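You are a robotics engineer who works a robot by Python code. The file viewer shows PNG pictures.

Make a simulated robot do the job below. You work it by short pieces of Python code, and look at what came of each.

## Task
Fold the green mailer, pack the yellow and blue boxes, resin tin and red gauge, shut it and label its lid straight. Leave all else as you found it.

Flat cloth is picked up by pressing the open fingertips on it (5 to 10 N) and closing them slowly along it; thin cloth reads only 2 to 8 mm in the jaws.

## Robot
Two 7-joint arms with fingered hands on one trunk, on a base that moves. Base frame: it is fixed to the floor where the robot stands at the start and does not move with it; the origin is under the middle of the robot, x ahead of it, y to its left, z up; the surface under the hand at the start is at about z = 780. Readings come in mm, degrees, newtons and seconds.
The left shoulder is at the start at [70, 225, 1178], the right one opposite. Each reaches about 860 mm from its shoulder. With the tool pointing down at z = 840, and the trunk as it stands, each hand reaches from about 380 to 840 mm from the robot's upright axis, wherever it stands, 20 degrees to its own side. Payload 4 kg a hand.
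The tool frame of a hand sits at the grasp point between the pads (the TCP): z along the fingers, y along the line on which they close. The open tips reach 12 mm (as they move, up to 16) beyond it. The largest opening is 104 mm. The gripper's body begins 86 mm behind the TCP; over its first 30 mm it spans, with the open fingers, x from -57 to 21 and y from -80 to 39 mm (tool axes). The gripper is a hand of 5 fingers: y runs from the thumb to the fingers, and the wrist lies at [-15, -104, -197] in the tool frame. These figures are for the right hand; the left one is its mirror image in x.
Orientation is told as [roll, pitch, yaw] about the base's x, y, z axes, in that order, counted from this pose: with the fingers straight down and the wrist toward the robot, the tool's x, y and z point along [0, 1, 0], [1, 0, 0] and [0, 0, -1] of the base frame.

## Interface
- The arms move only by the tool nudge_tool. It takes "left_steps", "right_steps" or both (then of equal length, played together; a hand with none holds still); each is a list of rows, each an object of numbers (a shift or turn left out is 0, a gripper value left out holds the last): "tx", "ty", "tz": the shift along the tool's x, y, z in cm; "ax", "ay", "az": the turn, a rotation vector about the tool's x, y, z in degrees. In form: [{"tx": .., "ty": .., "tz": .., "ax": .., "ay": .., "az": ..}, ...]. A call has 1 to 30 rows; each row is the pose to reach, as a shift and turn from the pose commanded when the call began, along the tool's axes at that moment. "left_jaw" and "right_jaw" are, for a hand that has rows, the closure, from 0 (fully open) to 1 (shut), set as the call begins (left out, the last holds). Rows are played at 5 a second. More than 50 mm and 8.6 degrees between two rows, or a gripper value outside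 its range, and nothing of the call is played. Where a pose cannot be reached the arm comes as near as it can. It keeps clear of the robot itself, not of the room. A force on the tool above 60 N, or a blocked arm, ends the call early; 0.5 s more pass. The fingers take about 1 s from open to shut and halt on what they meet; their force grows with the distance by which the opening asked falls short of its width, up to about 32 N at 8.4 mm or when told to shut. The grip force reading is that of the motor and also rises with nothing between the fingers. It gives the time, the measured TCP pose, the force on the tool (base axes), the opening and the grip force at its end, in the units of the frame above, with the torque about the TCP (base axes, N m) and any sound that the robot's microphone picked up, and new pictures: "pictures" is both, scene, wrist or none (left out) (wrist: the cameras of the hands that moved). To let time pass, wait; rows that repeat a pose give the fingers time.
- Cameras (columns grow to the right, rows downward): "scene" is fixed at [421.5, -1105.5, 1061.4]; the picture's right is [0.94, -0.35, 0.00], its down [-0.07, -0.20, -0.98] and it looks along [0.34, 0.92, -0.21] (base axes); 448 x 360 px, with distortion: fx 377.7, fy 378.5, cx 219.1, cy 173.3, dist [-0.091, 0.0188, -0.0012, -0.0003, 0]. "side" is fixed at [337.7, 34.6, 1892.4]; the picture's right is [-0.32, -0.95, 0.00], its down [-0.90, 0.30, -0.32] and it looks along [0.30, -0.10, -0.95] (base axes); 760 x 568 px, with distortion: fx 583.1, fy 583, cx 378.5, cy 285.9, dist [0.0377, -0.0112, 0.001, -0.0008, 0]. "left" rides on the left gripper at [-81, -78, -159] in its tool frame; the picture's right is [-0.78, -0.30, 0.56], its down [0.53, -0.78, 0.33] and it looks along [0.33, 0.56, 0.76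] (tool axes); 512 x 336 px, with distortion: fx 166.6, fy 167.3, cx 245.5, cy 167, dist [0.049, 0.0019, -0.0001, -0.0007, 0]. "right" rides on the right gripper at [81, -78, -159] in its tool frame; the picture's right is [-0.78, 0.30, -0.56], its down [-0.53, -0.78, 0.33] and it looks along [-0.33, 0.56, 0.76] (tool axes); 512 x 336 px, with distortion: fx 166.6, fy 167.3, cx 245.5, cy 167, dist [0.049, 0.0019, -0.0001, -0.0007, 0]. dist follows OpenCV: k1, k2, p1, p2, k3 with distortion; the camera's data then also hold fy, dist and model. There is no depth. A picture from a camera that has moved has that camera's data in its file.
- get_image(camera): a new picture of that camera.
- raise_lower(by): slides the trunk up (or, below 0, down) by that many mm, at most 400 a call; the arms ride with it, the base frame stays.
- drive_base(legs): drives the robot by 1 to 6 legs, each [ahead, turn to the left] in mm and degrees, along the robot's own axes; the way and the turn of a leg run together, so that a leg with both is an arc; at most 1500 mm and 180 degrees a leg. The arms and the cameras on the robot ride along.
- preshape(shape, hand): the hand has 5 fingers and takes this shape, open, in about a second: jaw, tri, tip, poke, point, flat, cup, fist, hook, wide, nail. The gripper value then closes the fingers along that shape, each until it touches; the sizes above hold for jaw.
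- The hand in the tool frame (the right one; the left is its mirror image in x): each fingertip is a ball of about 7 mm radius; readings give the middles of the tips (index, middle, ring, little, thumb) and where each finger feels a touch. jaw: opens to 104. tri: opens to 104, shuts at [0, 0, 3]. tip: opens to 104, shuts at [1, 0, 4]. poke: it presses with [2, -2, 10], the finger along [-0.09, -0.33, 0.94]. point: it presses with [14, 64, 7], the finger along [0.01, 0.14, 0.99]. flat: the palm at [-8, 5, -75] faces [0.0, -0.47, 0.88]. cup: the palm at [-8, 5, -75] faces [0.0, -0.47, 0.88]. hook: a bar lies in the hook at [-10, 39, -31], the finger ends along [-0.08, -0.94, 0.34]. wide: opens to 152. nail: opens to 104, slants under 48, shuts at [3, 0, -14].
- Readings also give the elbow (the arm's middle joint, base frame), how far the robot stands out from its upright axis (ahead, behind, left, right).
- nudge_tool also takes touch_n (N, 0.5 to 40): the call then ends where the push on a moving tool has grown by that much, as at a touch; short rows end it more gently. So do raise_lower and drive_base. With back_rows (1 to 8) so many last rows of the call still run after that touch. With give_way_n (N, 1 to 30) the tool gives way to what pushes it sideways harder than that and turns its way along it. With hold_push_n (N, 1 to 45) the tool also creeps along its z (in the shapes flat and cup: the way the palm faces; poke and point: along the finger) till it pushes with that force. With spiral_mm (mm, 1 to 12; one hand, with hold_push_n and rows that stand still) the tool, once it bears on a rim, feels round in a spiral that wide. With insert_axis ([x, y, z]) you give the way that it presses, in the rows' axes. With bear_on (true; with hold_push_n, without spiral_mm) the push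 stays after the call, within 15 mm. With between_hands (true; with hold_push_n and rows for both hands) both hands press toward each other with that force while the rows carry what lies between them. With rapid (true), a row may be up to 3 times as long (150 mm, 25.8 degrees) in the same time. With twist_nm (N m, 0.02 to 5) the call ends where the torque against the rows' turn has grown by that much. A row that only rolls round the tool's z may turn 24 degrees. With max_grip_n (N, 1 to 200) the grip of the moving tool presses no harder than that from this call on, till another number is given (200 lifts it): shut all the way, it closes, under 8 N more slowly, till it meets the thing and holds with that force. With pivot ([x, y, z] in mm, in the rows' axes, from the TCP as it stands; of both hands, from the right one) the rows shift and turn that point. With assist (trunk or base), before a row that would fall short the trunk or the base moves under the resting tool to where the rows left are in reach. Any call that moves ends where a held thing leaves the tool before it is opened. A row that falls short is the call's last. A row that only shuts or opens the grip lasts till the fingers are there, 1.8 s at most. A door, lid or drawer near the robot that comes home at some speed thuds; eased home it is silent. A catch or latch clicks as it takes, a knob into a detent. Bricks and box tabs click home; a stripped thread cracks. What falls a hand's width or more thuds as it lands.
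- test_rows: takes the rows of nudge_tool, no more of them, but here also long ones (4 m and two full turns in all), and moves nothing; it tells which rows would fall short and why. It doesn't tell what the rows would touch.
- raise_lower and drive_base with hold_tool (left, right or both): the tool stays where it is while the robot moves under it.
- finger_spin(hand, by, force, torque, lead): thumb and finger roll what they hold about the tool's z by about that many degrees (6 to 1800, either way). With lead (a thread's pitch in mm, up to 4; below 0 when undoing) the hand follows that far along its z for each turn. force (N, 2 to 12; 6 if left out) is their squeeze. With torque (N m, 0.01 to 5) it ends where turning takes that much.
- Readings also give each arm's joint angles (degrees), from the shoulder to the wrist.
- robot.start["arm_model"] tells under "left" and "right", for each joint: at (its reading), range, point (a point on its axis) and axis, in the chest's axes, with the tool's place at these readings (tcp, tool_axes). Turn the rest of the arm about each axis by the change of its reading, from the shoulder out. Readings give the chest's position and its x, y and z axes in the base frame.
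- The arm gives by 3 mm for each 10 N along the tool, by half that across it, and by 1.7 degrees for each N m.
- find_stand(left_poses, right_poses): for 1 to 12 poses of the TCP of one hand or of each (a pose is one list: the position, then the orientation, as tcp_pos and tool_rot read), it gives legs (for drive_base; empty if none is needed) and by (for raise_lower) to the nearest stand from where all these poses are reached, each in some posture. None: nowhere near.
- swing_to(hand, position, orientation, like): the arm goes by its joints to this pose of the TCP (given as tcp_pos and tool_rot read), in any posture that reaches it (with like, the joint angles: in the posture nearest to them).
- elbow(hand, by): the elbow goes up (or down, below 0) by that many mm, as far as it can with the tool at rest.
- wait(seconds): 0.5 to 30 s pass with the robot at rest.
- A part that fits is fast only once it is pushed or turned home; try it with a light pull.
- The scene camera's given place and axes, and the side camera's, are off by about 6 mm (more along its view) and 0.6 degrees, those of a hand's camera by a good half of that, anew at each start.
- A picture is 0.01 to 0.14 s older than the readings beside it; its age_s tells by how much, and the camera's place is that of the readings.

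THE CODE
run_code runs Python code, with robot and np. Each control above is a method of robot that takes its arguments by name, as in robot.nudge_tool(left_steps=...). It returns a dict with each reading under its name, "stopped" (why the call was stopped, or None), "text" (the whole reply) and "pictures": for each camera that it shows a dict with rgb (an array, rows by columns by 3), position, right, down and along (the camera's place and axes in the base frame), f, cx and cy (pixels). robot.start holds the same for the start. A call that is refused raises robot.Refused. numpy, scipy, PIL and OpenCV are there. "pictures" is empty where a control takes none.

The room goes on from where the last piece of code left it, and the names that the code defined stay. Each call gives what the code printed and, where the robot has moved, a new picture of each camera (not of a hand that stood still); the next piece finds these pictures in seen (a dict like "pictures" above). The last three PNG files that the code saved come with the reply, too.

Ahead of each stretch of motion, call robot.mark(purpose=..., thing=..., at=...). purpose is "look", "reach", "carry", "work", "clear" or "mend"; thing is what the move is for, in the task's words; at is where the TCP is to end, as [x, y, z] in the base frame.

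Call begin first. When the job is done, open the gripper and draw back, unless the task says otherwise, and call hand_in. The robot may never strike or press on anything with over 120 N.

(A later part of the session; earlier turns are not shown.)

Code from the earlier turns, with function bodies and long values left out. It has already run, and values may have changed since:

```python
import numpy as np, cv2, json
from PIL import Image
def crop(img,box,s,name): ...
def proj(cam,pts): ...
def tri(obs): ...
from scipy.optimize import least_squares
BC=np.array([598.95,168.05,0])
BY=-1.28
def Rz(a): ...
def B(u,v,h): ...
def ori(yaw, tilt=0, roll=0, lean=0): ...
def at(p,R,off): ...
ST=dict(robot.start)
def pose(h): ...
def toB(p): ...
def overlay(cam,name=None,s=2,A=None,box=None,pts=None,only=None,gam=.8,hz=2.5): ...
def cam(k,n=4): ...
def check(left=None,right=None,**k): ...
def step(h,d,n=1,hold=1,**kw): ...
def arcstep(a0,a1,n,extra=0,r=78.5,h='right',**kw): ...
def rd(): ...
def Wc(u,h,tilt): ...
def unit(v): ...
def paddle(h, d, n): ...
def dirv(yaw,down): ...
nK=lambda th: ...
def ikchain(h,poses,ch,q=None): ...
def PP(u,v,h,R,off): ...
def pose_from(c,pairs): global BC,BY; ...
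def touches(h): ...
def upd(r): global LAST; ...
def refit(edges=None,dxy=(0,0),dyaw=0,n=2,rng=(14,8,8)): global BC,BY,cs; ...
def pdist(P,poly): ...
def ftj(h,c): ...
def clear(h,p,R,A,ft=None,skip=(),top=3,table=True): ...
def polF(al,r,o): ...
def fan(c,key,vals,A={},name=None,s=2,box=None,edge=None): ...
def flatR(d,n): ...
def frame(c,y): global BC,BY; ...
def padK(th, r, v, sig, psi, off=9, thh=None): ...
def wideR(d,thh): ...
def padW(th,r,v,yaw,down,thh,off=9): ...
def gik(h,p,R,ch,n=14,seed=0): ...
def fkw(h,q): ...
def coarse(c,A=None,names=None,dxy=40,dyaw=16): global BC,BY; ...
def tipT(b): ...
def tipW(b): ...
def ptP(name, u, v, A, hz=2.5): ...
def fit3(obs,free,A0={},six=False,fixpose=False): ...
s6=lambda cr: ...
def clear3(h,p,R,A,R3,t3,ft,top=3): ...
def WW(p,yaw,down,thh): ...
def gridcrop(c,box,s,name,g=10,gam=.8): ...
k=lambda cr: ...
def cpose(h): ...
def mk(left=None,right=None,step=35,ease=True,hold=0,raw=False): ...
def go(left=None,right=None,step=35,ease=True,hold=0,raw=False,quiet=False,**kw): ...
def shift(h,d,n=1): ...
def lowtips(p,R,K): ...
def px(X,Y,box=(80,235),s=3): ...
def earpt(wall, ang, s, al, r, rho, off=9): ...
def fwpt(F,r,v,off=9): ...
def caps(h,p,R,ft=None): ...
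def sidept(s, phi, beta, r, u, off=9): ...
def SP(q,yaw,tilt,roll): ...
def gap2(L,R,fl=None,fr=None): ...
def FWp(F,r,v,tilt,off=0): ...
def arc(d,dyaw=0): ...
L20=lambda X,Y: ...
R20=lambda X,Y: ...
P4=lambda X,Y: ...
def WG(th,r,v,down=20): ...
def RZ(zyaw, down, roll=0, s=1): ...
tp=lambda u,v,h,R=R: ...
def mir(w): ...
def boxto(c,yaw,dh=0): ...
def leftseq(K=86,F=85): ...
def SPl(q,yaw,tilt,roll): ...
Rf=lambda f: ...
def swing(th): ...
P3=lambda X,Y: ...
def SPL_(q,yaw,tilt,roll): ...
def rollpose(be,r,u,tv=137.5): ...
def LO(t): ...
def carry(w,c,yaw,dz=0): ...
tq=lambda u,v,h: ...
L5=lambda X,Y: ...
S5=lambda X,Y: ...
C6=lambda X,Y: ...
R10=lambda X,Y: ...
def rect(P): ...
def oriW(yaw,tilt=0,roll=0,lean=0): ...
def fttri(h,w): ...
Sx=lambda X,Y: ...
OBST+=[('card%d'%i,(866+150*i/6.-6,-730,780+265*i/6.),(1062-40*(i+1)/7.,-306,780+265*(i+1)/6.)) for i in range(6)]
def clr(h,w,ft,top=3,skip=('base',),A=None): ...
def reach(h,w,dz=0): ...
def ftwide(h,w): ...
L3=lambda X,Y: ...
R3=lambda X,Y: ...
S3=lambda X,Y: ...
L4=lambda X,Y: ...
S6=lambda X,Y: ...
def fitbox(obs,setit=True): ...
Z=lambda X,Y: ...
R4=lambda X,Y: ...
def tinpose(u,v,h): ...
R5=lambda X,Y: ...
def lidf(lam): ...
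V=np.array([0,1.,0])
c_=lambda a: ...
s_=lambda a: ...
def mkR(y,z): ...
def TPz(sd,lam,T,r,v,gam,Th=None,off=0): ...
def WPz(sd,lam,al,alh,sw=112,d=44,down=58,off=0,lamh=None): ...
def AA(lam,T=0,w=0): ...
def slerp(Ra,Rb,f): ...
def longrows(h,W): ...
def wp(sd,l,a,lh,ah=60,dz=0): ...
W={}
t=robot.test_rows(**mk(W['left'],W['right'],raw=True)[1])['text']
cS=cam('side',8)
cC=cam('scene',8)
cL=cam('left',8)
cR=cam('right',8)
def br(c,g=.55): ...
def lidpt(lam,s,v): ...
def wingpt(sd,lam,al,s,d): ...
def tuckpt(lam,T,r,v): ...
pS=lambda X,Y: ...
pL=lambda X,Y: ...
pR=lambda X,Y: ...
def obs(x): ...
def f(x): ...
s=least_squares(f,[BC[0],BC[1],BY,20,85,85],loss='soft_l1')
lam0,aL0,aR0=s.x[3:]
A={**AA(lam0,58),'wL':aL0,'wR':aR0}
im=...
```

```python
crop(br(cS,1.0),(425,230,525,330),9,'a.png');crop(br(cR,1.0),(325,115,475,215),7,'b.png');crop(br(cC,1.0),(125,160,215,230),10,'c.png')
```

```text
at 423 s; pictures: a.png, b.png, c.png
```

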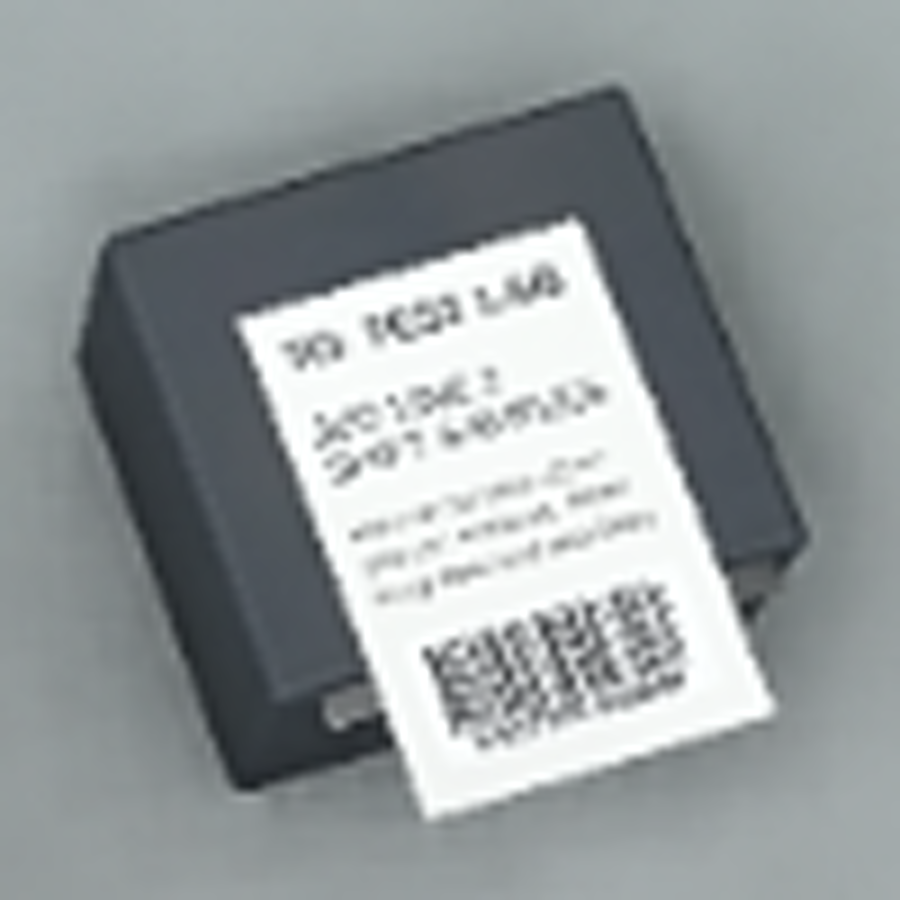

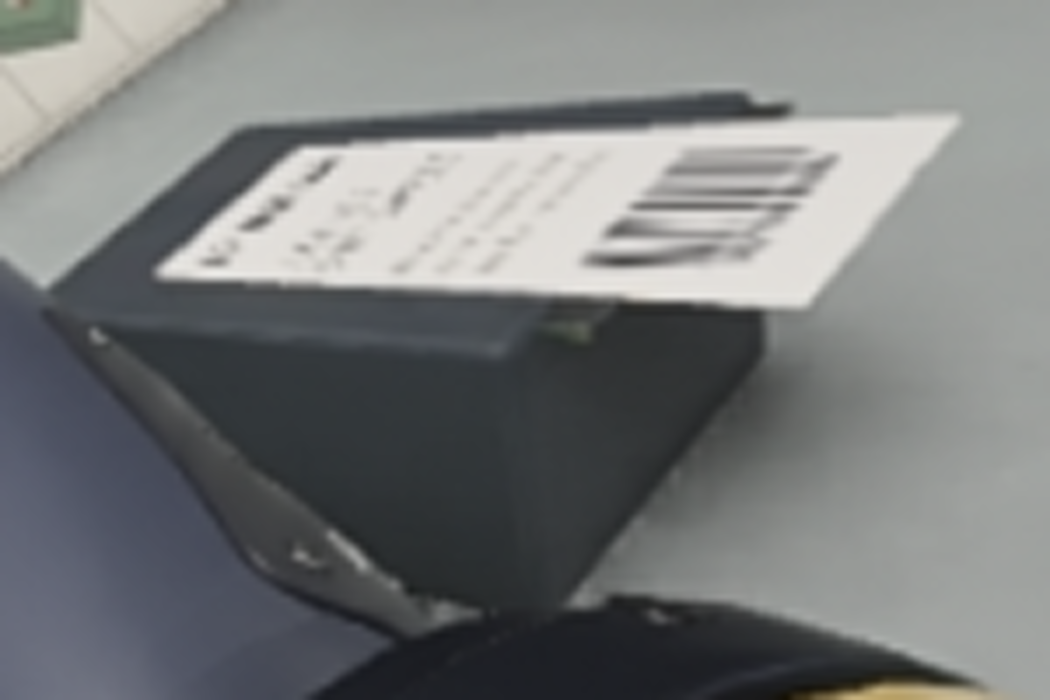

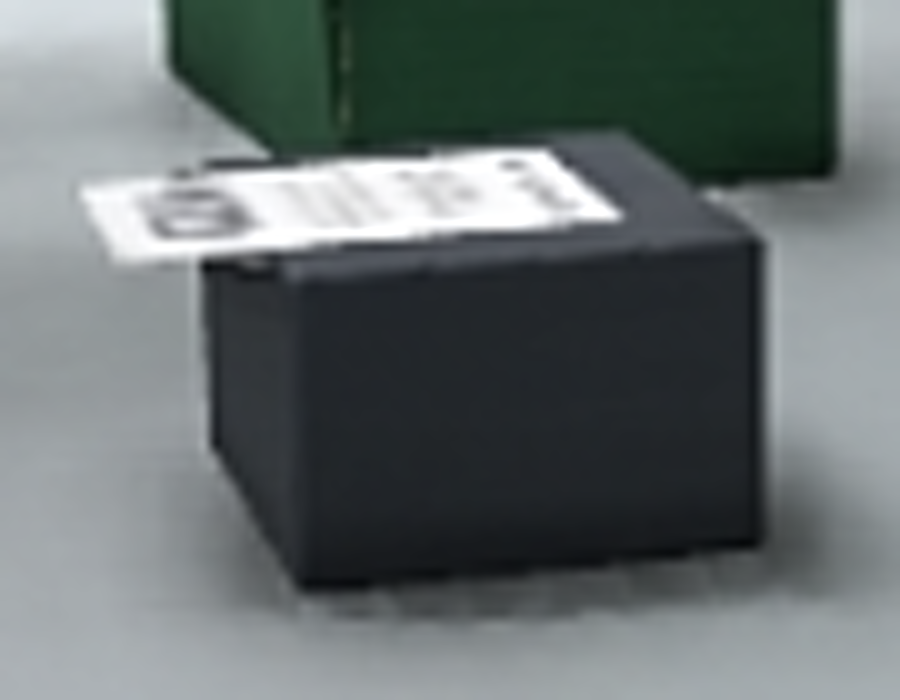

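```python
qS=lambda X,Y:px(X,Y,(425,230),9);qR=lambda X,Y:px(X,Y,(325,115),7);qC=lambda X,Y:px(X,Y,(125,160),10)
O={'FL':[(cS,qS(427,823)),(cR,qR(808,308)),(cC,qC(76,186))],'FR':[(cS,qS(778,712)),(cR,qR(965,114)),(cC,qC(115,265))],
   'BR':[(cS,qS(577,215)),(cR,qR(305,146)),(cC,qC(626,219))],'BL':[(cS,qS(235,318)),(cR,qR(152,274)),(cC,qC(551,148))],
   'lipL':[(cS,qS(332,730)),(cR,qR(585,340))],'lipR':[(cS,qS(780,585)),(cR,qR(792,105)),(cC,qC(245,265))],'dFL':[(cS,qS(272,698)),(cR,qR(510,350))],'dFR':[(cS,qS(808,540)),(cR,qR(748,94)),(cC,qC(298,270))]}
LP={}
for k,o in O.items():
    p,e=tri(o);LP[k]=p;print(k,p.round(1),np.round(e,1),tri(o[:2])[0].round(1))
print(rect([LP[k] for k in('FR','BR','BL','FL')]))
ch=np.array(LAST['chest position'],float)
Lc=(LP['FL']+LP['FR'])/2
def ydown(yaw,tilt): return oriW(yaw,tilt)@Rz(180)
print('y up')
ikchain('right',[('pre',(Lc+[-45,0,14],oriW(0,72))),('pick',(Lc+[12,0,0],oriW(0,72))),('lift',(Lc+[0,30,70],oriW(0,72))),('place',(B(-46,0,112),ori(0,72)))],ch)
print('y down')
p,R=pose('right')
seqp=[(i,(p+(Lc+[-45,0,0]-p)*f,slerp(R,ydown(0,90),f))) for i,f in enumerate((.25,.5,.75,1))]
ikchain('right',seqp+[('pick',(Lc+[12,0,0],ydown(0,90))),('lift',(Lc+[0,30,70],ydown(0,90))),('mid',(Lc+[60,220,90],ydown(0,80))),('place',(B(-46,0,112),ydown(BY,73)))],ch)
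```

```text
FL [ 548.9 -211.4  853.9] [0.1 0.6 0.3] [ 548.6 -211.6  853.6]
FR [ 547.3 -288.4  853.5] [0.3 0.4 0.4] [ 547.8 -288.7  853.4]
BR [ 662.5 -290.9  854.4] [0.4 0.8 0.3] [ 662.  -290.7  854.3]
BL [ 664.7 -214.3  854.8] [0.6 0.9 0.7] [ 663.2 -213.3  855.6]
lipL [ 574.  -200.9  850.8] [0. 0.] [ 574.  -200.9  850.8]
lipR [ 572.9 -299.6  853.3] [0.2 0.7 0.2] [ 572.8 -299.9  852.8]
dFL [ 582.7 -191.3  853.5] [0.6 1.1] [ 582.7 -191.3  853.5]
dFR [ 581.5 -309.   853. ] [0.6 0.7 0.9] [ 580.9 -309.4  851.9]
(array([ 605.8, -251.3,  854.2]), np.float64(115.5), np.float64(76.8), np.float64(-1.3), np.float64(88.6))
y up
pre [ -19.   73.  -64.   98. -102.  -99.  157.] 0.0 elbow [ 238. -366. 1119.] wrist [ 283. -265.  829.]
pick [ -12.   70.  -62.   93. -100.  -90.  159.] 0.0 elbow [ 248. -358. 1097.] wrist [ 340. -265.  815.]
lift [-14.  80. -62. 112. -97. -93. 149.] 0.0 elbow [ 255. -377. 1152.] wrist [ 328. -235.  885.]
place [ 15.  17. -70.  92. -94. -69. 108.] 0.0 elbow [ 354. -136.  920.] wrist [480. 140. 854.]
y down
0 [-25.  30. -31. 129. -65. -61. 171.] 0.0 elbow [ 156. -213.  959.] wrist [392. -11. 944.]
1 [-43.  11.  -2. 133. -42. -35. 171.] 0.0 elbow [  57. -119.  979.] wrist [363. -72. 952.]
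2 [-51.  14.  14. 133.  -1. -28. 171.] 0.0 elbow [  29. -138. 1012.] wrist [ 335. -148.  959.]
3 [-61.  26.  25. 126.  44. -19. 171.] 0.0 elbow [  17. -207. 1070.] wrist [ 306. -235.  958.]
pick [-47.  25.  24. 123.  41. -30. 171.] 0.0 elbow [  59. -200. 1013.] wrist [ 363. -235.  958.]
lift [-48.  17.  31. 139.  41. -45. 171.] 0.0 elbow [  44. -160. 1005.] wrist [ 351. -205. 1028.]
mid [-21. -16.  -6. 143. -14. -79. 171.] 14.7 elbow [171.  38. 925.] wrist [ 442.   -7. 1071.]
place [ -7. -22. -19. 117. -19. -77. 171.] 51.8 elbow [249.  74. 924.] wrist [ 535.  113. 1040.]
at 423 s; pictures: none, as the robot has not moved
```

```python
WC=50.;vC=15.
def lid2B(lam,s,n,v): H,sv,nv=lidf(lam);return H+s*sv+n*nv+v*V
def thumbpt(lam,T,r,gapn=0,v=vC):
    return lid2B(lam,159+r*c_(T)+(8.3+gapn)*s_(T),r*s_(T)-(8.3+gapn)*c_(T),v)
def bythumb(P,tilt,w=WC):
    R=ori(0,tilt);return (at(B(*P),R,fttri('left',w)[4]),R)
def state(w,lam,W=WC):
    p,R=w;ft=fttri('left',W);H,sv,nv=lidf(lam)
    F=toB(p+R@((ft[0]+ft[1])/2))-H;T=toB(p+R@ft[4])-H
    return 'finger s,n',round(F@sv,1),round(F@nv,1),'thumb',round(T@sv,1),round(T@nv,1)
P1=[('above',bythumb(thumbpt(24,58,42,22),8)),('touch',bythumb(thumbpt(24,58,42,0),6)),('30',bythumb(thumbpt(29,80,41),4)),('35',bythumb(thumbpt(35,98,40),3)),('42',bythumb(thumbpt(42,104,40),2)),
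    ('50',bythumb(thumbpt(50,104,40),8)),('60',bythumb(thumbpt(60,104,40),18)),('72',bythumb(thumbpt(72,104,40),30))]
for (n,w),l,T in zip(P1,(24,24,29,35,42,50,60,72),(58,58,80,98,104,104,104,104)):
    print(n,toB(w[0]).round(0),state(w,l),clr('left',w,fttri('left',WC),A=AA(l,T,88),top=4))
p,R=pose('left')
tr=[(B(-112,160,190),slerp(R,P1[0][1][1],.22)),(B(-105,140,245),slerp(R,P1[0][1][1],.5)),(B(-55,70,280),slerp(R,P1[0][1][1],.82))]
for dz in (0,70):
    print(dz);ikchain('left',[(i,w) for i,w in enumerate(tr)]+P1,ch+[0,0,dz])
```

```text
above [ 13.  15. 267.] ('finger s,n', np.float64(186.9), np.float64(-42.9), 'thumb', np.float64(207.0), np.float64(19.6)) [(20.0, 'thumb', 'T'), (41.5, 'thumb', 'L'), (41.7, 'f1b', 'L'), (41.7, 'f1b', 'T')]
touch [ 10.  15. 244.] ('finger s,n', np.float64(166.1), np.float64(-30.5), 'thumb', np.float64(188.3), np.float64(31.2)) [(-2.0, 'thumb', 'T'), (21.9, 'f1b', 'L'), (21.9, 'f1b', 'T'), (22.2, 'f0b', 'L')]
30 [ -3.  15. 217.] ('finger s,n', np.float64(144.7), np.float64(-19.7), 'thumb', np.float64(174.3), np.float64(38.9)) [(-2.0, 'thumb', 'T'), (10.2, 'f1b', 'L'), (10.5, 'f0b', 'L'), (15.0, 'f0b', 'T')]
35 [-11.  15. 192.] ('finger s,n', np.float64(125.2), np.float64(-13.8), 'thumb', np.float64(161.7), np.float64(40.8)) [(-2.0, 'thumb', 'T'), (4.3, 'f1b', 'L'), (4.6, 'f0b', 'L'), (16.1, 'f2b', 'L')]
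42 [-20.  15. 172.] ('finger s,n', np.float64(113.6), np.float64(-8.1), 'thumb', np.float64(157.4), np.float64(40.8)) [(-2.0, 'thumb', 'T'), (-1.3, 'f1b', 'L'), (-1.0, 'f0b', 'L'), (12.2, 'f2b', 'L')]
50 [-32.  15. 156.] ('finger s,n', np.float64(112.0), np.float64(-6.6), 'thumb', np.float64(157.4), np.float64(40.8)) [(-2.9, 'f1b', 'L'), (-2.6, 'f0b', 'L'), (-2.0, 'thumb', 'T'), (11.7, 'f2b', 'L')]
60 [-43.  15. 135.] ('finger s,n', np.float64(112.0), np.float64(-6.6), 'thumb', np.float64(157.4), np.float64(40.8)) [(-2.9, 'f1b', 'L'), (-2.6, 'f0b', 'L'), (-2.0, 'thumb', 'T'), (11.7, 'f2b', 'L')]
72 [-52.  15. 108.] ('finger s,n', np.float64(112.0), np.float64(-6.6), 'thumb', np.float64(157.4), np.float64(40.8)) [(-2.9, 'f1b', 'L'), (-2.6, 'f0b', 'L'), (-2.0, 'thumb', 'T'), (3.0, 'thumb', 'F')]
0
0 [ 15.  43. -70. 138. -52. -93. 130.] 0.0 elbow [337. 608. 986.] wrist [ 408.  307. 1019.]
1 [  41.   40.  -73.  143.  -19. -106.  108.] 24.9 elbow [ 445.  590. 1031.] wrist [ 450.  291. 1113.]
2 [  59.   27.  -62.  132.   17. -110.   83.] 0.0 elbow [ 527.  529. 1079.] wrist [ 527.  251. 1216.]
above [  66.   16.  -63.  107.   26. -103.   68.] 0.0 elbow [ 563.  469. 1105.] wrist [ 626.  191. 1228.]
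touch [  64.   16.  -64.  106.   26. -101.   68.] 0.0 elbow [ 558.  471. 1095.] wrist [ 629.  191. 1210.]
30 [  61.   17.  -65.  107.   25. -101.   70.] 0.0 elbow [ 550.  474. 1081.] wrist [ 622.  191. 1187.]
35 [ 59.  18. -66. 107.  24. -99.  71.] 0.0 elbow [ 543.  477. 1069.] wrist [ 618.  191. 1164.]
42 [ 57.  18. -68. 107.  23. -98.  72.] 0.0 elbow [ 536.  479. 1059.] wrist [ 612.  190. 1146.]
50 [ 54.  19. -72. 112.  14. -97.  76.] 0.0 elbow [ 525.  486. 1046.] wrist [ 581.  189. 1117.]
60 [ 50.  21. -80. 115.  -1. -95.  82.] 0.0 elbow [ 509.  494. 1029.] wrist [ 540.  187. 1070.]
72 [ 46.  21. -89. 113. -21. -94.  90.] 0.0 elbow [ 492.  496. 1010.] wrist [ 502.  186. 1006.]
70
0 [ 11.  43. -72. 126. -57. -88. 140.] 0.0 elbow [ 321.  604. 1048.] wrist [ 408.  307. 1019.]
1 [ 25.  45. -70. 140. -29. -92. 110.] 0.0 elbow [ 377.  614. 1077.] wrist [ 434.  312. 1126.]
2 [  47.   29.  -64.  129.    5. -102.   82.] 0.0 elbow [ 489.  537. 1101.] wrist [ 527.  251. 1216.]
above [ 56.  17. -64. 105.  17. -97.  67.] 0.0 elbow [ 537.  471. 1127.] wrist [ 626.  191. 1228.]
touch [ 55.  17. -65. 104.  17. -95.  67.] 0.0 elbow [ 532.  472. 1119.] wrist [ 629.  191. 1210.]
30 [ 52.  17. -66. 104.  16. -94.  69.] 0.0 elbow [ 523.  474. 1107.] wrist [ 622.  191. 1187.]
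35 [ 50.  17. -67. 103.  15. -92.  70.] 0.0 elbow [ 514.  476. 1097.] wrist [ 618.  191. 1164.]
42 [ 48.  18. -68. 103.  14. -91.  71.] 0.0 elbow [ 507.  477. 1089.] wrist [ 612.  190. 1146.]
50 [ 45.  19. -73. 106.   5. -89.  75.] 0.0 elbow [ 493.  484. 1076.] wrist [ 581.  189. 1117.]
60 [ 40.  20. -79. 107. -11. -87.  82.] 0.0 elbow [ 473.  491. 1060.] wrist [ 540.  187. 1070.]
72 [ 36.  20. -87. 103. -30. -84.  92.] 0.0 elbow [ 453.  490. 1044.] wrist [ 502.  186. 1006.]
at 423 s; pictures: none, as the robot has not moved
```

```python
print(OBST)
p,R=pose('left');Rab=P1[0][1][1]
WLt=[(B(-98,172,195),slerp(R,Rab,.25)),(B(-62,160,255),slerp(R,Rab,.55)),(B(-15,85,280),slerp(R,Rab,.87)),P1[0][1]]
Rlab=oriW(-1.3,72);Lg=Lc+Rz(-1.3)@np.array([12.5,0,0])
pre=(Lg-Rlab[:,2]*20+Rz(-1.3)@np.array([-22,0,0]),Rlab)
p,R=pose('right')
WRt=[(np.array([600,-50,935.]),slerp(R,Rlab,.3)),(np.array([525,-160,915.]),slerp(R,Rlab,.75)),(pre[0]+[-8,22,14],slerp(R,Rlab,.97)),pre]
PL=check(left=WLt,right=WRt,step=35)
A={**AA(24,58),'wL':80,'wR':80}
for L,Rr in zip(PL['left'],PL['right']):
    print(toB(L[0]).round(0),clear('left',*L,A,fttri('left',WC),top=1),Rr[0].round(0),clear('right',*Rr,A,fttri('right',32),top=2),gap2(L,Rr,fttri('left',WC),fttri('right',32)))
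print(clear('right',Lg,Rlab,A,fttri('right',32),top=6))
```

```text
[('dispenser', (581, -312, 780), (697, -192, 856)), ('label', (546, -292, 852), (666, -211, 857)), ('bench', (380, 580, 0), (1100, 1500, 820)), ('card0', (860.0, -730, 780.0), (1056.2857142857142, -306, 824.1666666666666)), ('card1', (885.0, -730, 824.1666666666666), (1050.5714285714287, -306, 868.3333333333334)), ('card2', (910.0, -730, 868.3333333333334), (1044.857142857143, -306, 912.5)), ('card3', (935.0, -730, 912.5), (1039.142857142857, -306, 956.6666666666666)), ('card4', (960.0, -730, 956.6666666666666), (1033.4285714285713, -306, 1000.8333333333334)), ('card5', (985.0, -730, 1000.8333333333334), (1027.7142857142858, -306, 1045.0))]
rows 13 hand gap (128.2, 'cam', 'cam')
every row is in reach
left fingertips at the last pose, as now bent (base frame): [[785.0, 174.0, 1048.0], [784.0, 190.0, 1048.0], [742.0, 206.0, 1103.0], [740.0, 218.0, 1109.0], [732.0, 180.0, 1042.0]]
right fingertips at the last pose, as now bent (base frame): [[531.0, -241.0, 883.0], [530.0, -259.0, 883.0], [464.0, -274.0, 870.0], [456.0, -286.0, 871.0], [513.0, -250.0, 833.0]]
[-109.  154.  158.] [(65.1, 'thumb', 'F')] [639.   7. 932.] [(61.8, 'thumb', 'F'), (63.2, 'thumb', 'sR')] (128.2, 'cam', 'cam')
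[-105.  166.  174.] [(72.5, 'f0b', 'wL')] [625. -14. 934.] [(74.8, 'thumb', 'F'), (76.1, 'thumb', 'sR')] (159.9, 'cam', 'cam')
[-100.  172.  190.] [(75.6, 'f0b', 'wL')] [610. -35. 935.] [(92.6, 'thumb', 'F'), (93.9, 'thumb', 'eFR')] (193.0, 'cam', 'cam')
[-93. 171. 208.] [(72.3, 'f0b', 'T')] [596. -56. 935.] [(106.6, 'f3a', 'dispenser'), (107.8, 'wrist', 'table')] (227.1, 'cam', 'cam')
[-82. 168. 228.] [(63.2, 'f0b', 'T')] [579. -78. 933.] [(98.1, 'f3a', 'dispenser'), (100.1, 'f3b', 'dispenser')] (267.6, 'cam', 'cam')
[-70. 164. 246.] [(53.5, 'thumb', 'T')] [ 561. -100.  930.] [(93.5, 'f3a', 'label'), (95.3, 'f3a', 'dispenser')] (311.3, 'cam', 'cam')
[-58. 157. 258.] [(44.6, 'thumb', 'T')] [ 545. -122.  925.] [(86.4, 'f3a', 'label'), (88.4, 'f3b', 'label')] (354.0, 'cam', 'cam')
[-45. 142. 268.] [(32.4, 'thumb', 'T')] [ 531. -145.  919.] [(78.3, 'thumb', 'label'), (80.3, 'thumb', 'dispenser')] (392.0, 'cam', 'cam')
[-32. 118. 276.] [(23.6, 'thumb', 'T')] [ 522. -169.  912.] [(55.7, 'thumb', 'label'), (69.2, 'thumb', 'dispenser')] (416.9, 'cam', 'f0a')
[-18.  91. 280.] [(24.8, 'thumb', 'T')] [ 516. -193.  898.] [(36.7, 'thumb', 'label'), (54.5, 'f1b', 'label')] (424.2, 'cam', 'f0a')
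[ -4.  62. 278.] [(26.2, 'thumb', 'T')] [ 512. -215.  882.] [(30.5, 'thumb', 'label'), (42.0, 'f1b', 'label')] (428.2, 'cam', 'f0a')
[  7.  30. 271.] [(22.7, 'thumb', 'T')] [ 514. -238.  867.] [(28.7, 'f1b', 'label'), (29.1, 'f0b', 'label')] (428.5, 'cam', 'f0a')
[ 13.  15. 267.] [(20.0, 'thumb', 'T')] [ 520. -249.  860.] [(20.1, 'f1b', 'label'), (20.3, 'f0b', 'label')] (426.5, 'cam', 'f0a')
[(9.5, 'f1b', 'label'), (9.6, 'f0b', 'label'), (11.2, 'cuff', 'table'), (12.6, 'f1b', 'dispenser'), (12.6, 'thumb', 'label'), (12.8, 'f0b', 'dispenser')]
at 423 s; pictures: scene, side
```

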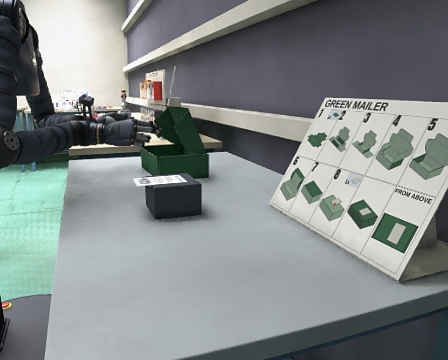

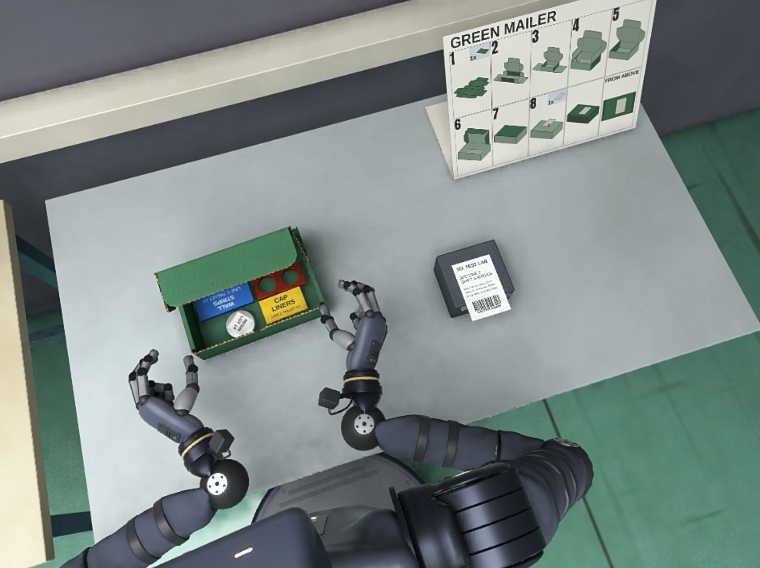

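```python
robot.mark(purpose='reach',thing='green mailer (lid and tuck flap)',at=P1[1][1][0].round().tolist())
WLt[-1]=bythumb(thumbpt(24,58,42,14),7)
r=go(left=WLt,step=38,left_jaw=1-WC/104)
print(ST['left_fingertips'])
cS=cam('side');cC=cam('scene');cL=cam('left');cR=cam('right')
A={**AA(24,58),'wL':80,'wR':80}
overlay(cS,'a.png',4,A,box=(130,200,350,380),only=['L','T','F','wL','wR','aL','aR'])
overlay(cC,'b.png',7,A,box=(130,80,220,190),only=['L','T','wR','wL','F','K','sR'],gam=.55)
im=np.vstack([overlay(cL,None,2,A,only=['L','T','F'],gam=.6),overlay(cR,None,2,A,only=['L','T','wR','wL'],gam=.6)]);Image.fromarray(im).save('c.png')
```

```text
left off aim [-98.1 149.2 -27.3] 
t 424.2 stopped: None
  > left hand out of reach, approached as far as the arm can: row 6 (row 6: joint 4 at its end (1 is at the shoulder); short by 20.0 mm and 6.0 degrees)
  > left joints allow a turn about the tool's z of: [100.0, -60.0]
  > stops so far: 1, the hardest at 62 N
  left tcpB [-79.8 168.2 231.4] rot [-39.9, -25.3, 40.3] F [1.0, -0.6, 0.4] w 48.8 g 0.0 q [27, 48, -61, 144, -25, -92, 111] elb [376, 627, 1022]
     indexB [-51.9 178.7 246.4] thumbB [-101.2  148.8  215. ]
[[-7.7, 32.1, 4.6], [7.5, 32.2, 4.2], [25.2, -7.2, -55.8], [36.8, -7.7, -61.7], [0.0, -33.1, 3.3]]
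at 424 s; pictures: scene, left, side, a.png, b.png, c.png
```

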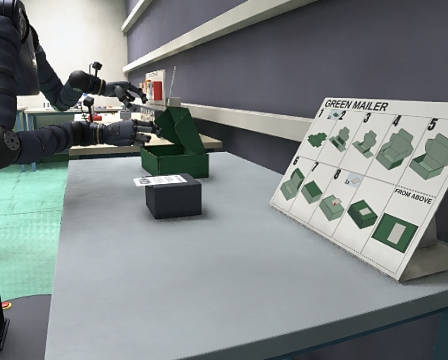

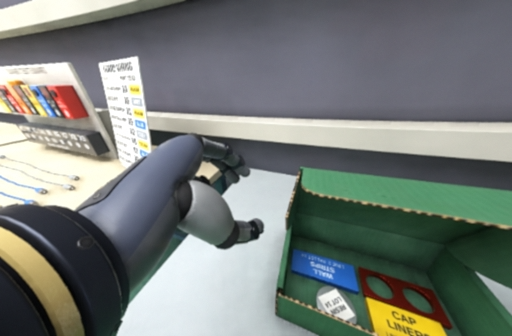

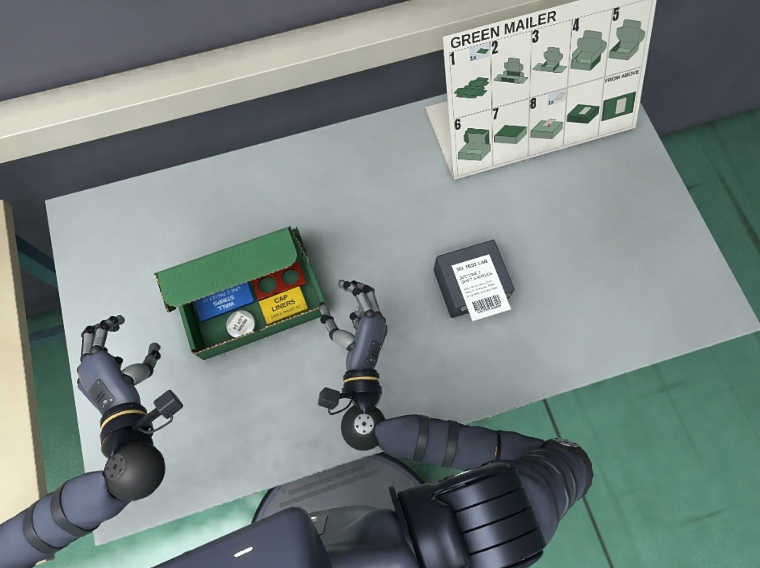

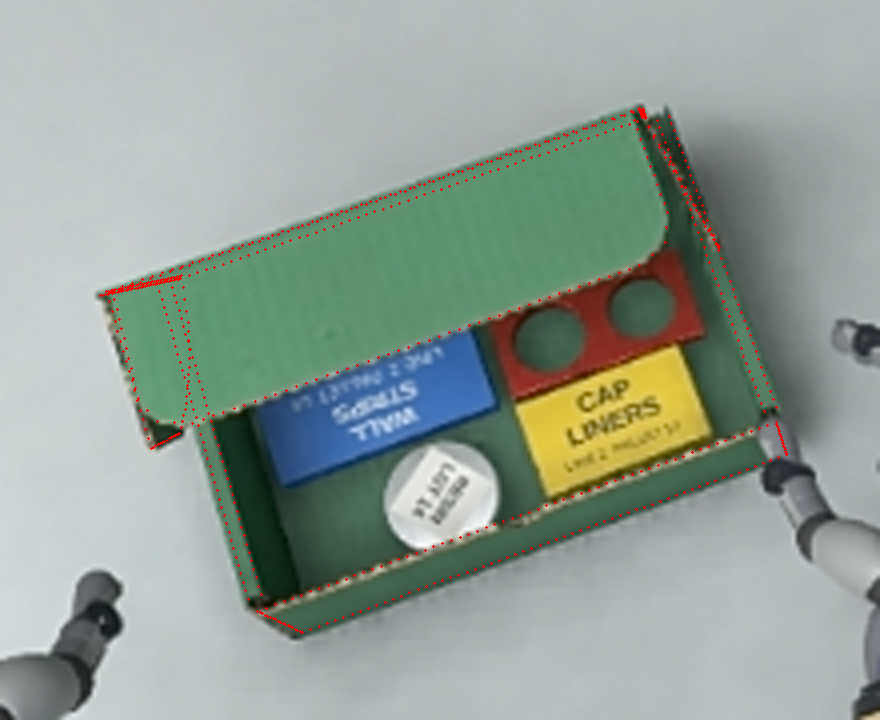

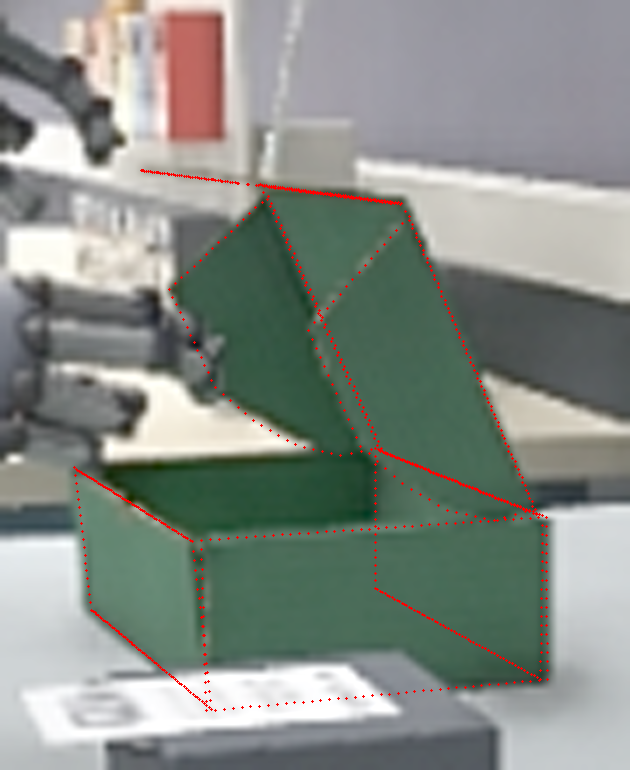

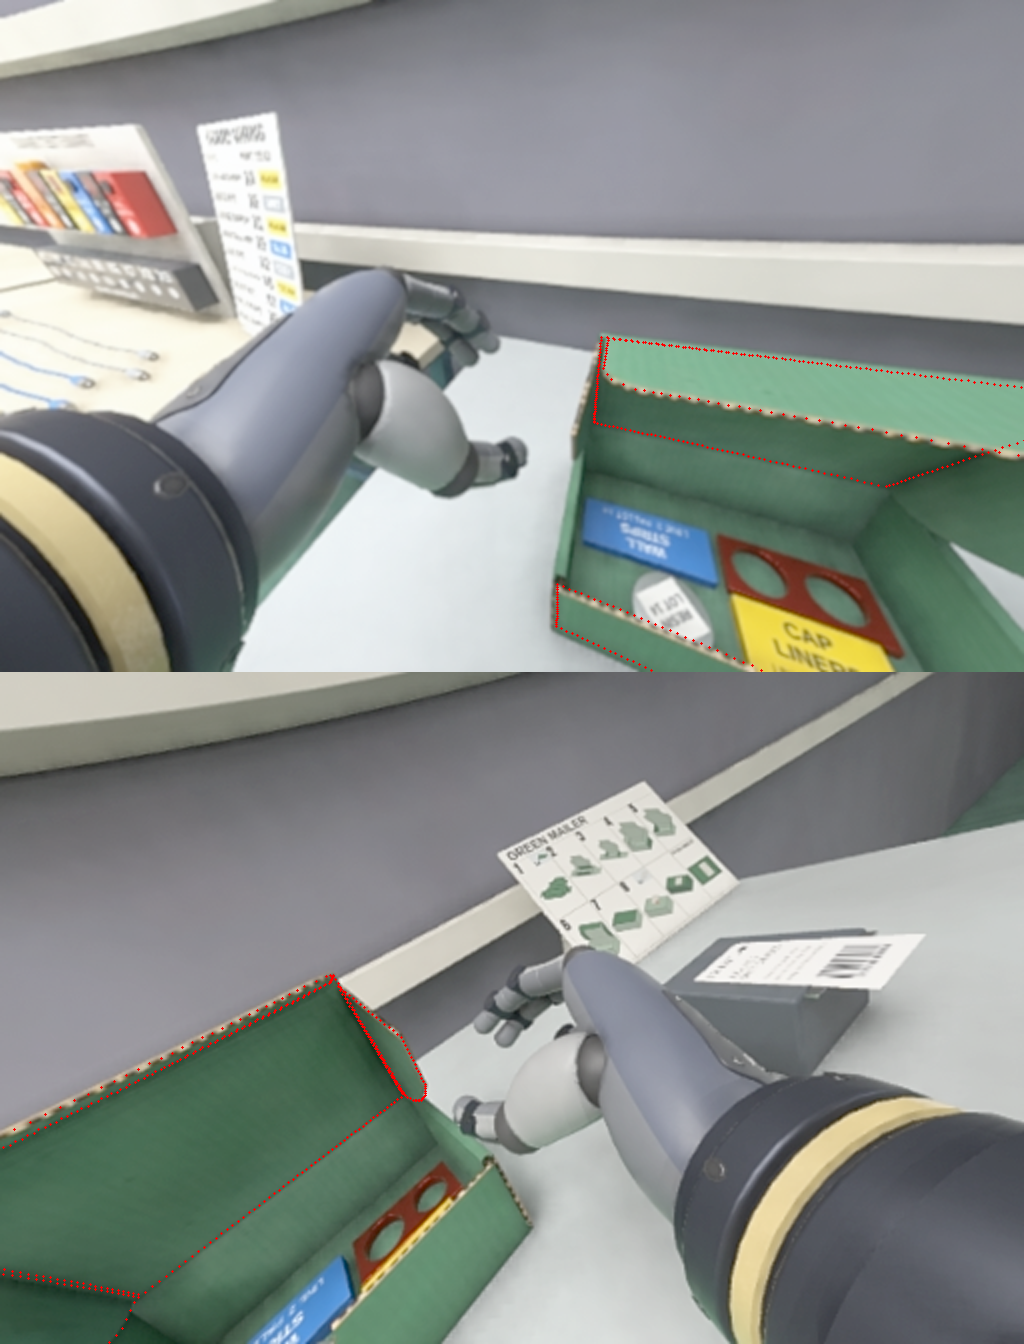

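```python
p,R=pose('left');wab=bythumb(thumbpt(24,58,42,14),7);Rab=wab[1]
WLt=[(B(-42,160,250),slerp(R,Rab,.3)),(B(-8,118,274),slerp(R,Rab,.65)),(B(9,55,272),slerp(R,Rab,.92)),wab]
PL,rows=mk(WLt,None,35);t=robot.test_rows(**rows)['text'];print(t)
cl=[clear('left',*L,A,fttri('left',WC),top=1)[0] for L in PL['left']];print(cl)
if t.startswith('every row') and min(c[0] for c in cl)>8:
    r=go(left=WLt,step=35)
    cS=cam('side');cC=cam('scene');cL=cam('left');cR=cam('right')
    overlay(cC,'b.png',7,A,box=(130,80,220,190),only=['L','T','wR','wL','F','K','sR'],gam=.55)
    im=np.vstack([overlay(cL,None,2,A,only=['L','T','F'],gam=.6),overlay(cR,None,2,A,only=['L','T','wR','wL'],gam=.6)]);Image.fromarray(im).save('c.png')
```

```text
every row is in reach
left fingertips at the last pose, as now bent (base frame): [[790.0, 175.0, 1037.0], [789.0, 191.0, 1037.0], [742.0, 207.0, 1092.0], [740.0, 218.0, 1098.0], [725.0, 181.0, 1030.0]]
[(55.8, 'thumb', 'T'), (43.2, 'thumb', 'T'), (33.1, 'thumb', 'T'), (23.3, 'thumb', 'T'), (20.0, 'thumb', 'T'), (22.0, 'thumb', 'T'), (23.4, 'thumb', 'T'), (17.9, 'thumb', 'T'), (12.0, 'thumb', 'T')]
left off aim [ 1.1  1.  -0.3] 
t 426.4 stopped: None
  > left joints allow a turn about the tool's z of: [220.0, -110.0]
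  > stops so far: 1, the hardest at 62 N
  left tcpB [ 13.1  16.  258.4] rot [-0.2, -6.9, 2.7] F [-0.6, 0.5, 0.6] w 48.8 g 0.0 q [65, 16, -63, 106, 26, -102, 68] elb [559, 470, 1100]
     indexB [ 45.5   8.4 257.7] thumbB [-19.4  15.8 251.1]
at 426 s; pictures: scene, left, side, b.png, c.png
```

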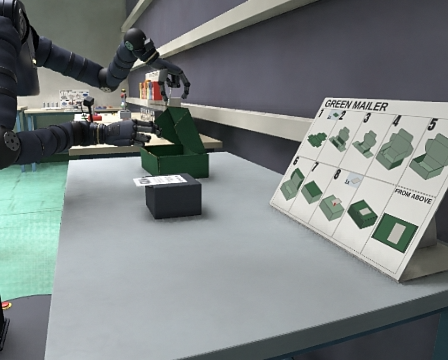

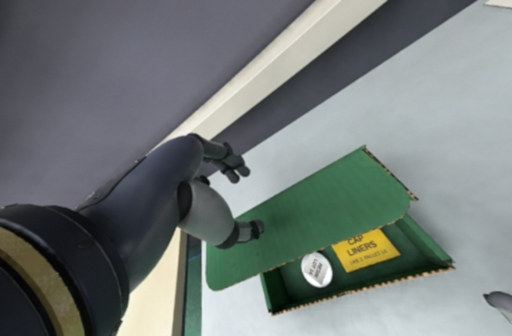

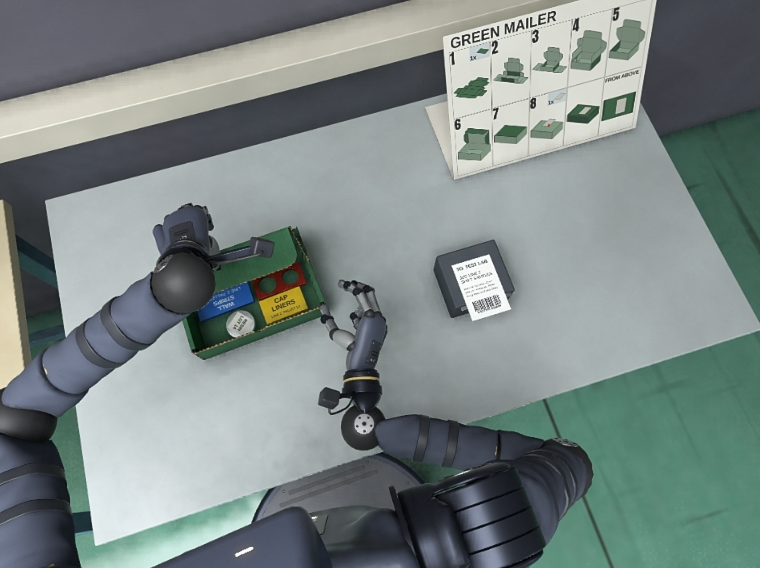

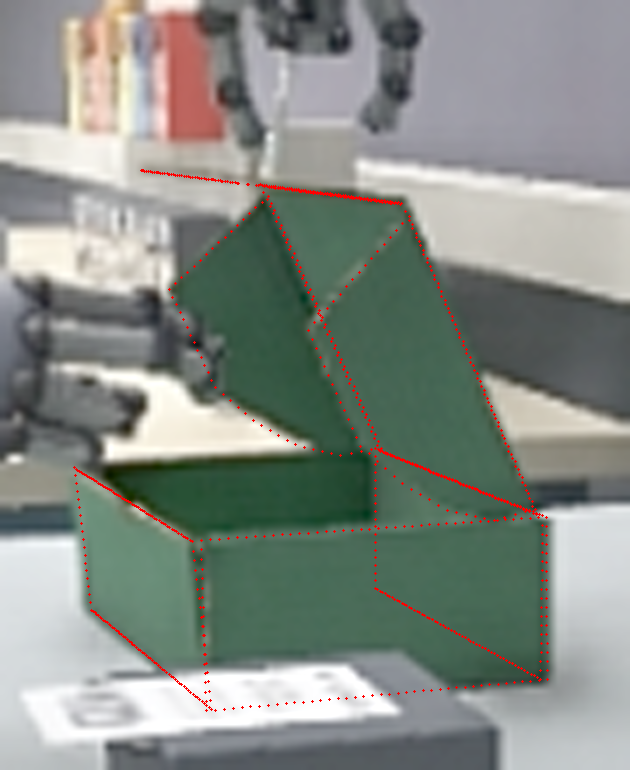

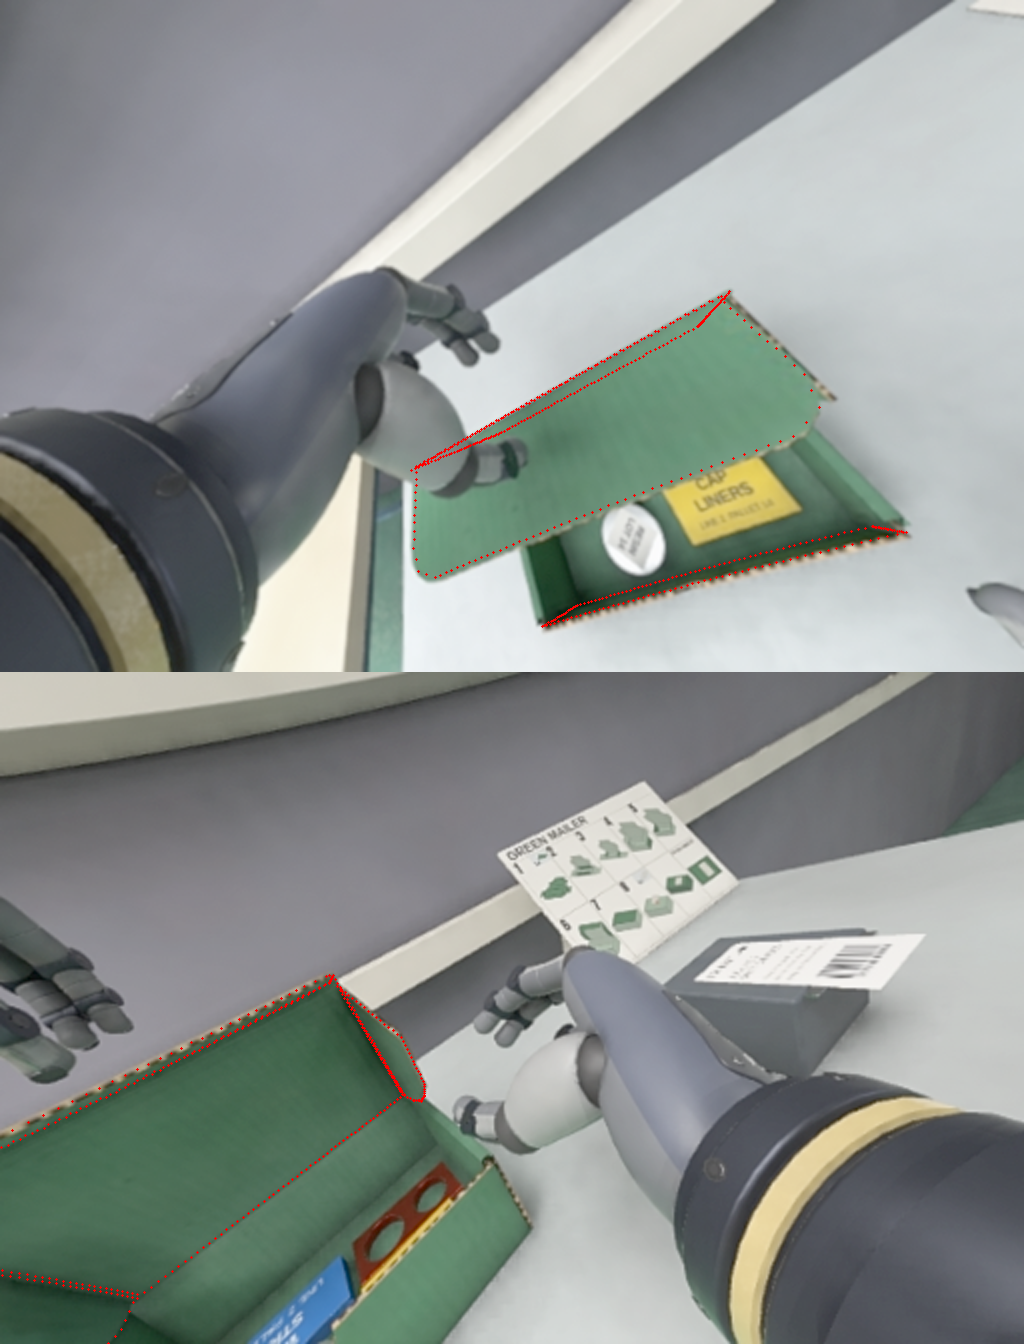

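```python
WC=48.8
def crad(l,T,r,tilt): return bythumb(thumbpt(l,T,r),tilt,WC)
S1=[(24,58,47,6),(26,68,46,5),(28,78,45,4.5),(31,88,43.5,4),(34,96,42,3),(38,102,41,2),(42,104,40.5,2),(45,104,40,4),(48,104,40,6)]
for s_1 in S1: print(s_1,state(crad(*s_1),s_1[0],WC))
robot.mark(purpose='work',thing='green mailer (shut the lid, tuck flap in)',at=crad(71,104,39,27)[0].round().tolist())
r=go(left=[crad(*x) for x in S1],raw=True,touch_n=14)
print(touches('left'))
def look(l,T):
    global cS,cC,cL,cR
    cS=cam('side');cC=cam('scene');cL=cam('left');cR=cam('right');A=AA(l,T,88)
    overlay(cS,'a.png',4,A,box=(130,200,350,380),only=['L','T','F','aL','aR'])
    overlay(cC,'b.png',7,A,box=(120,90,230,190),only=['L','T','F','K','sR'],gam=.55)
    im=np.vstack([overlay(cL,None,2,A,only=['L','T','F'],gam=.6),overlay(cR,None,2,A,only=['L','T','F'],gam=.6)]);Image.fromarray(im).save('c.png')
look(48,102)
```

```text
(24, 58, 47, 6) ('finger s,n', np.float64(169.1), np.float64(-25.2), 'thumb', np.float64(190.9), np.float64(35.5))
(26, 68, 46, 5) ('finger s,n', np.float64(158.9), np.float64(-19.8), 'thumb', np.float64(183.9), np.float64(39.5))
(28, 78, 45, 4.5) ('finger s,n', np.float64(148.9), np.float64(-16.0), 'thumb', np.float64(176.5), np.float64(42.3))
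(31, 88, 43.5, 4) ('finger s,n', np.float64(137.7), np.float64(-13.3), 'thumb', np.float64(168.8), np.float64(43.2))
(34, 96, 42, 3) ('finger s,n', np.float64(127.9), np.float64(-11.5), 'thumb', np.float64(162.9), np.float64(42.6))
(38, 102, 41, 2) ('finger s,n', np.float64(119.1), np.float64(-9.1), 'thumb', np.float64(158.6), np.float64(41.8))
(42, 104, 40.5, 2) ('finger s,n', np.float64(114.3), np.float64(-6.7), 'thumb', np.float64(157.3), np.float64(41.3))
(45, 104, 40, 4) ('finger s,n', np.float64(113.6), np.float64(-6.4), 'thumb', np.float64(157.4), np.float64(40.8))
(48, 104, 40, 6) ('finger s,n', np.float64(112.8), np.float64(-5.7), 'thumb', np.float64(157.4), np.float64(40.8))
left off aim [22.  -0.2 40.1] 
t 430.1 stopped: stopped in row 6 (left hand): the force on the tool changed by as much as was asked; the commanded pose now lies on the row's line, as far along as the tool got
  > left_touch: [[-9.0, 26.0, 5.7], [8.2, 27.3, 5.7], -, -, [0.3, -26.7, 7.7]]
  > left joints allow a turn about the tool's z of: [230.0, -100.0]
  > stops so far: 1, the hardest at 62 N
  > stopped in row 6 (left hand): the force on the tool changed by as much as was asked; the commanded pose now lies on the row's line, as far along as the tool got
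  left tcpB [ -7.6  13.8 199.9] rot [0.1, -3.6, 2.3] F [0.8, -1.0, 2.4] w 46.9 g 3.7 q [59, 17, -65, 107, 23, -100, 70] elb [543, 476, 1069]
     indexB [ 24.6   4.4 197.6] thumbB [-38.   13.9 195.2]
[(0, [18.7, 4.8, 195.8]), (1, [20.0, 22.0, 195.9]), (4, [-33.8, 14.2, 190.5])]
at 430 s; pictures: scene, left, side, a.png, b.png, c.png
```

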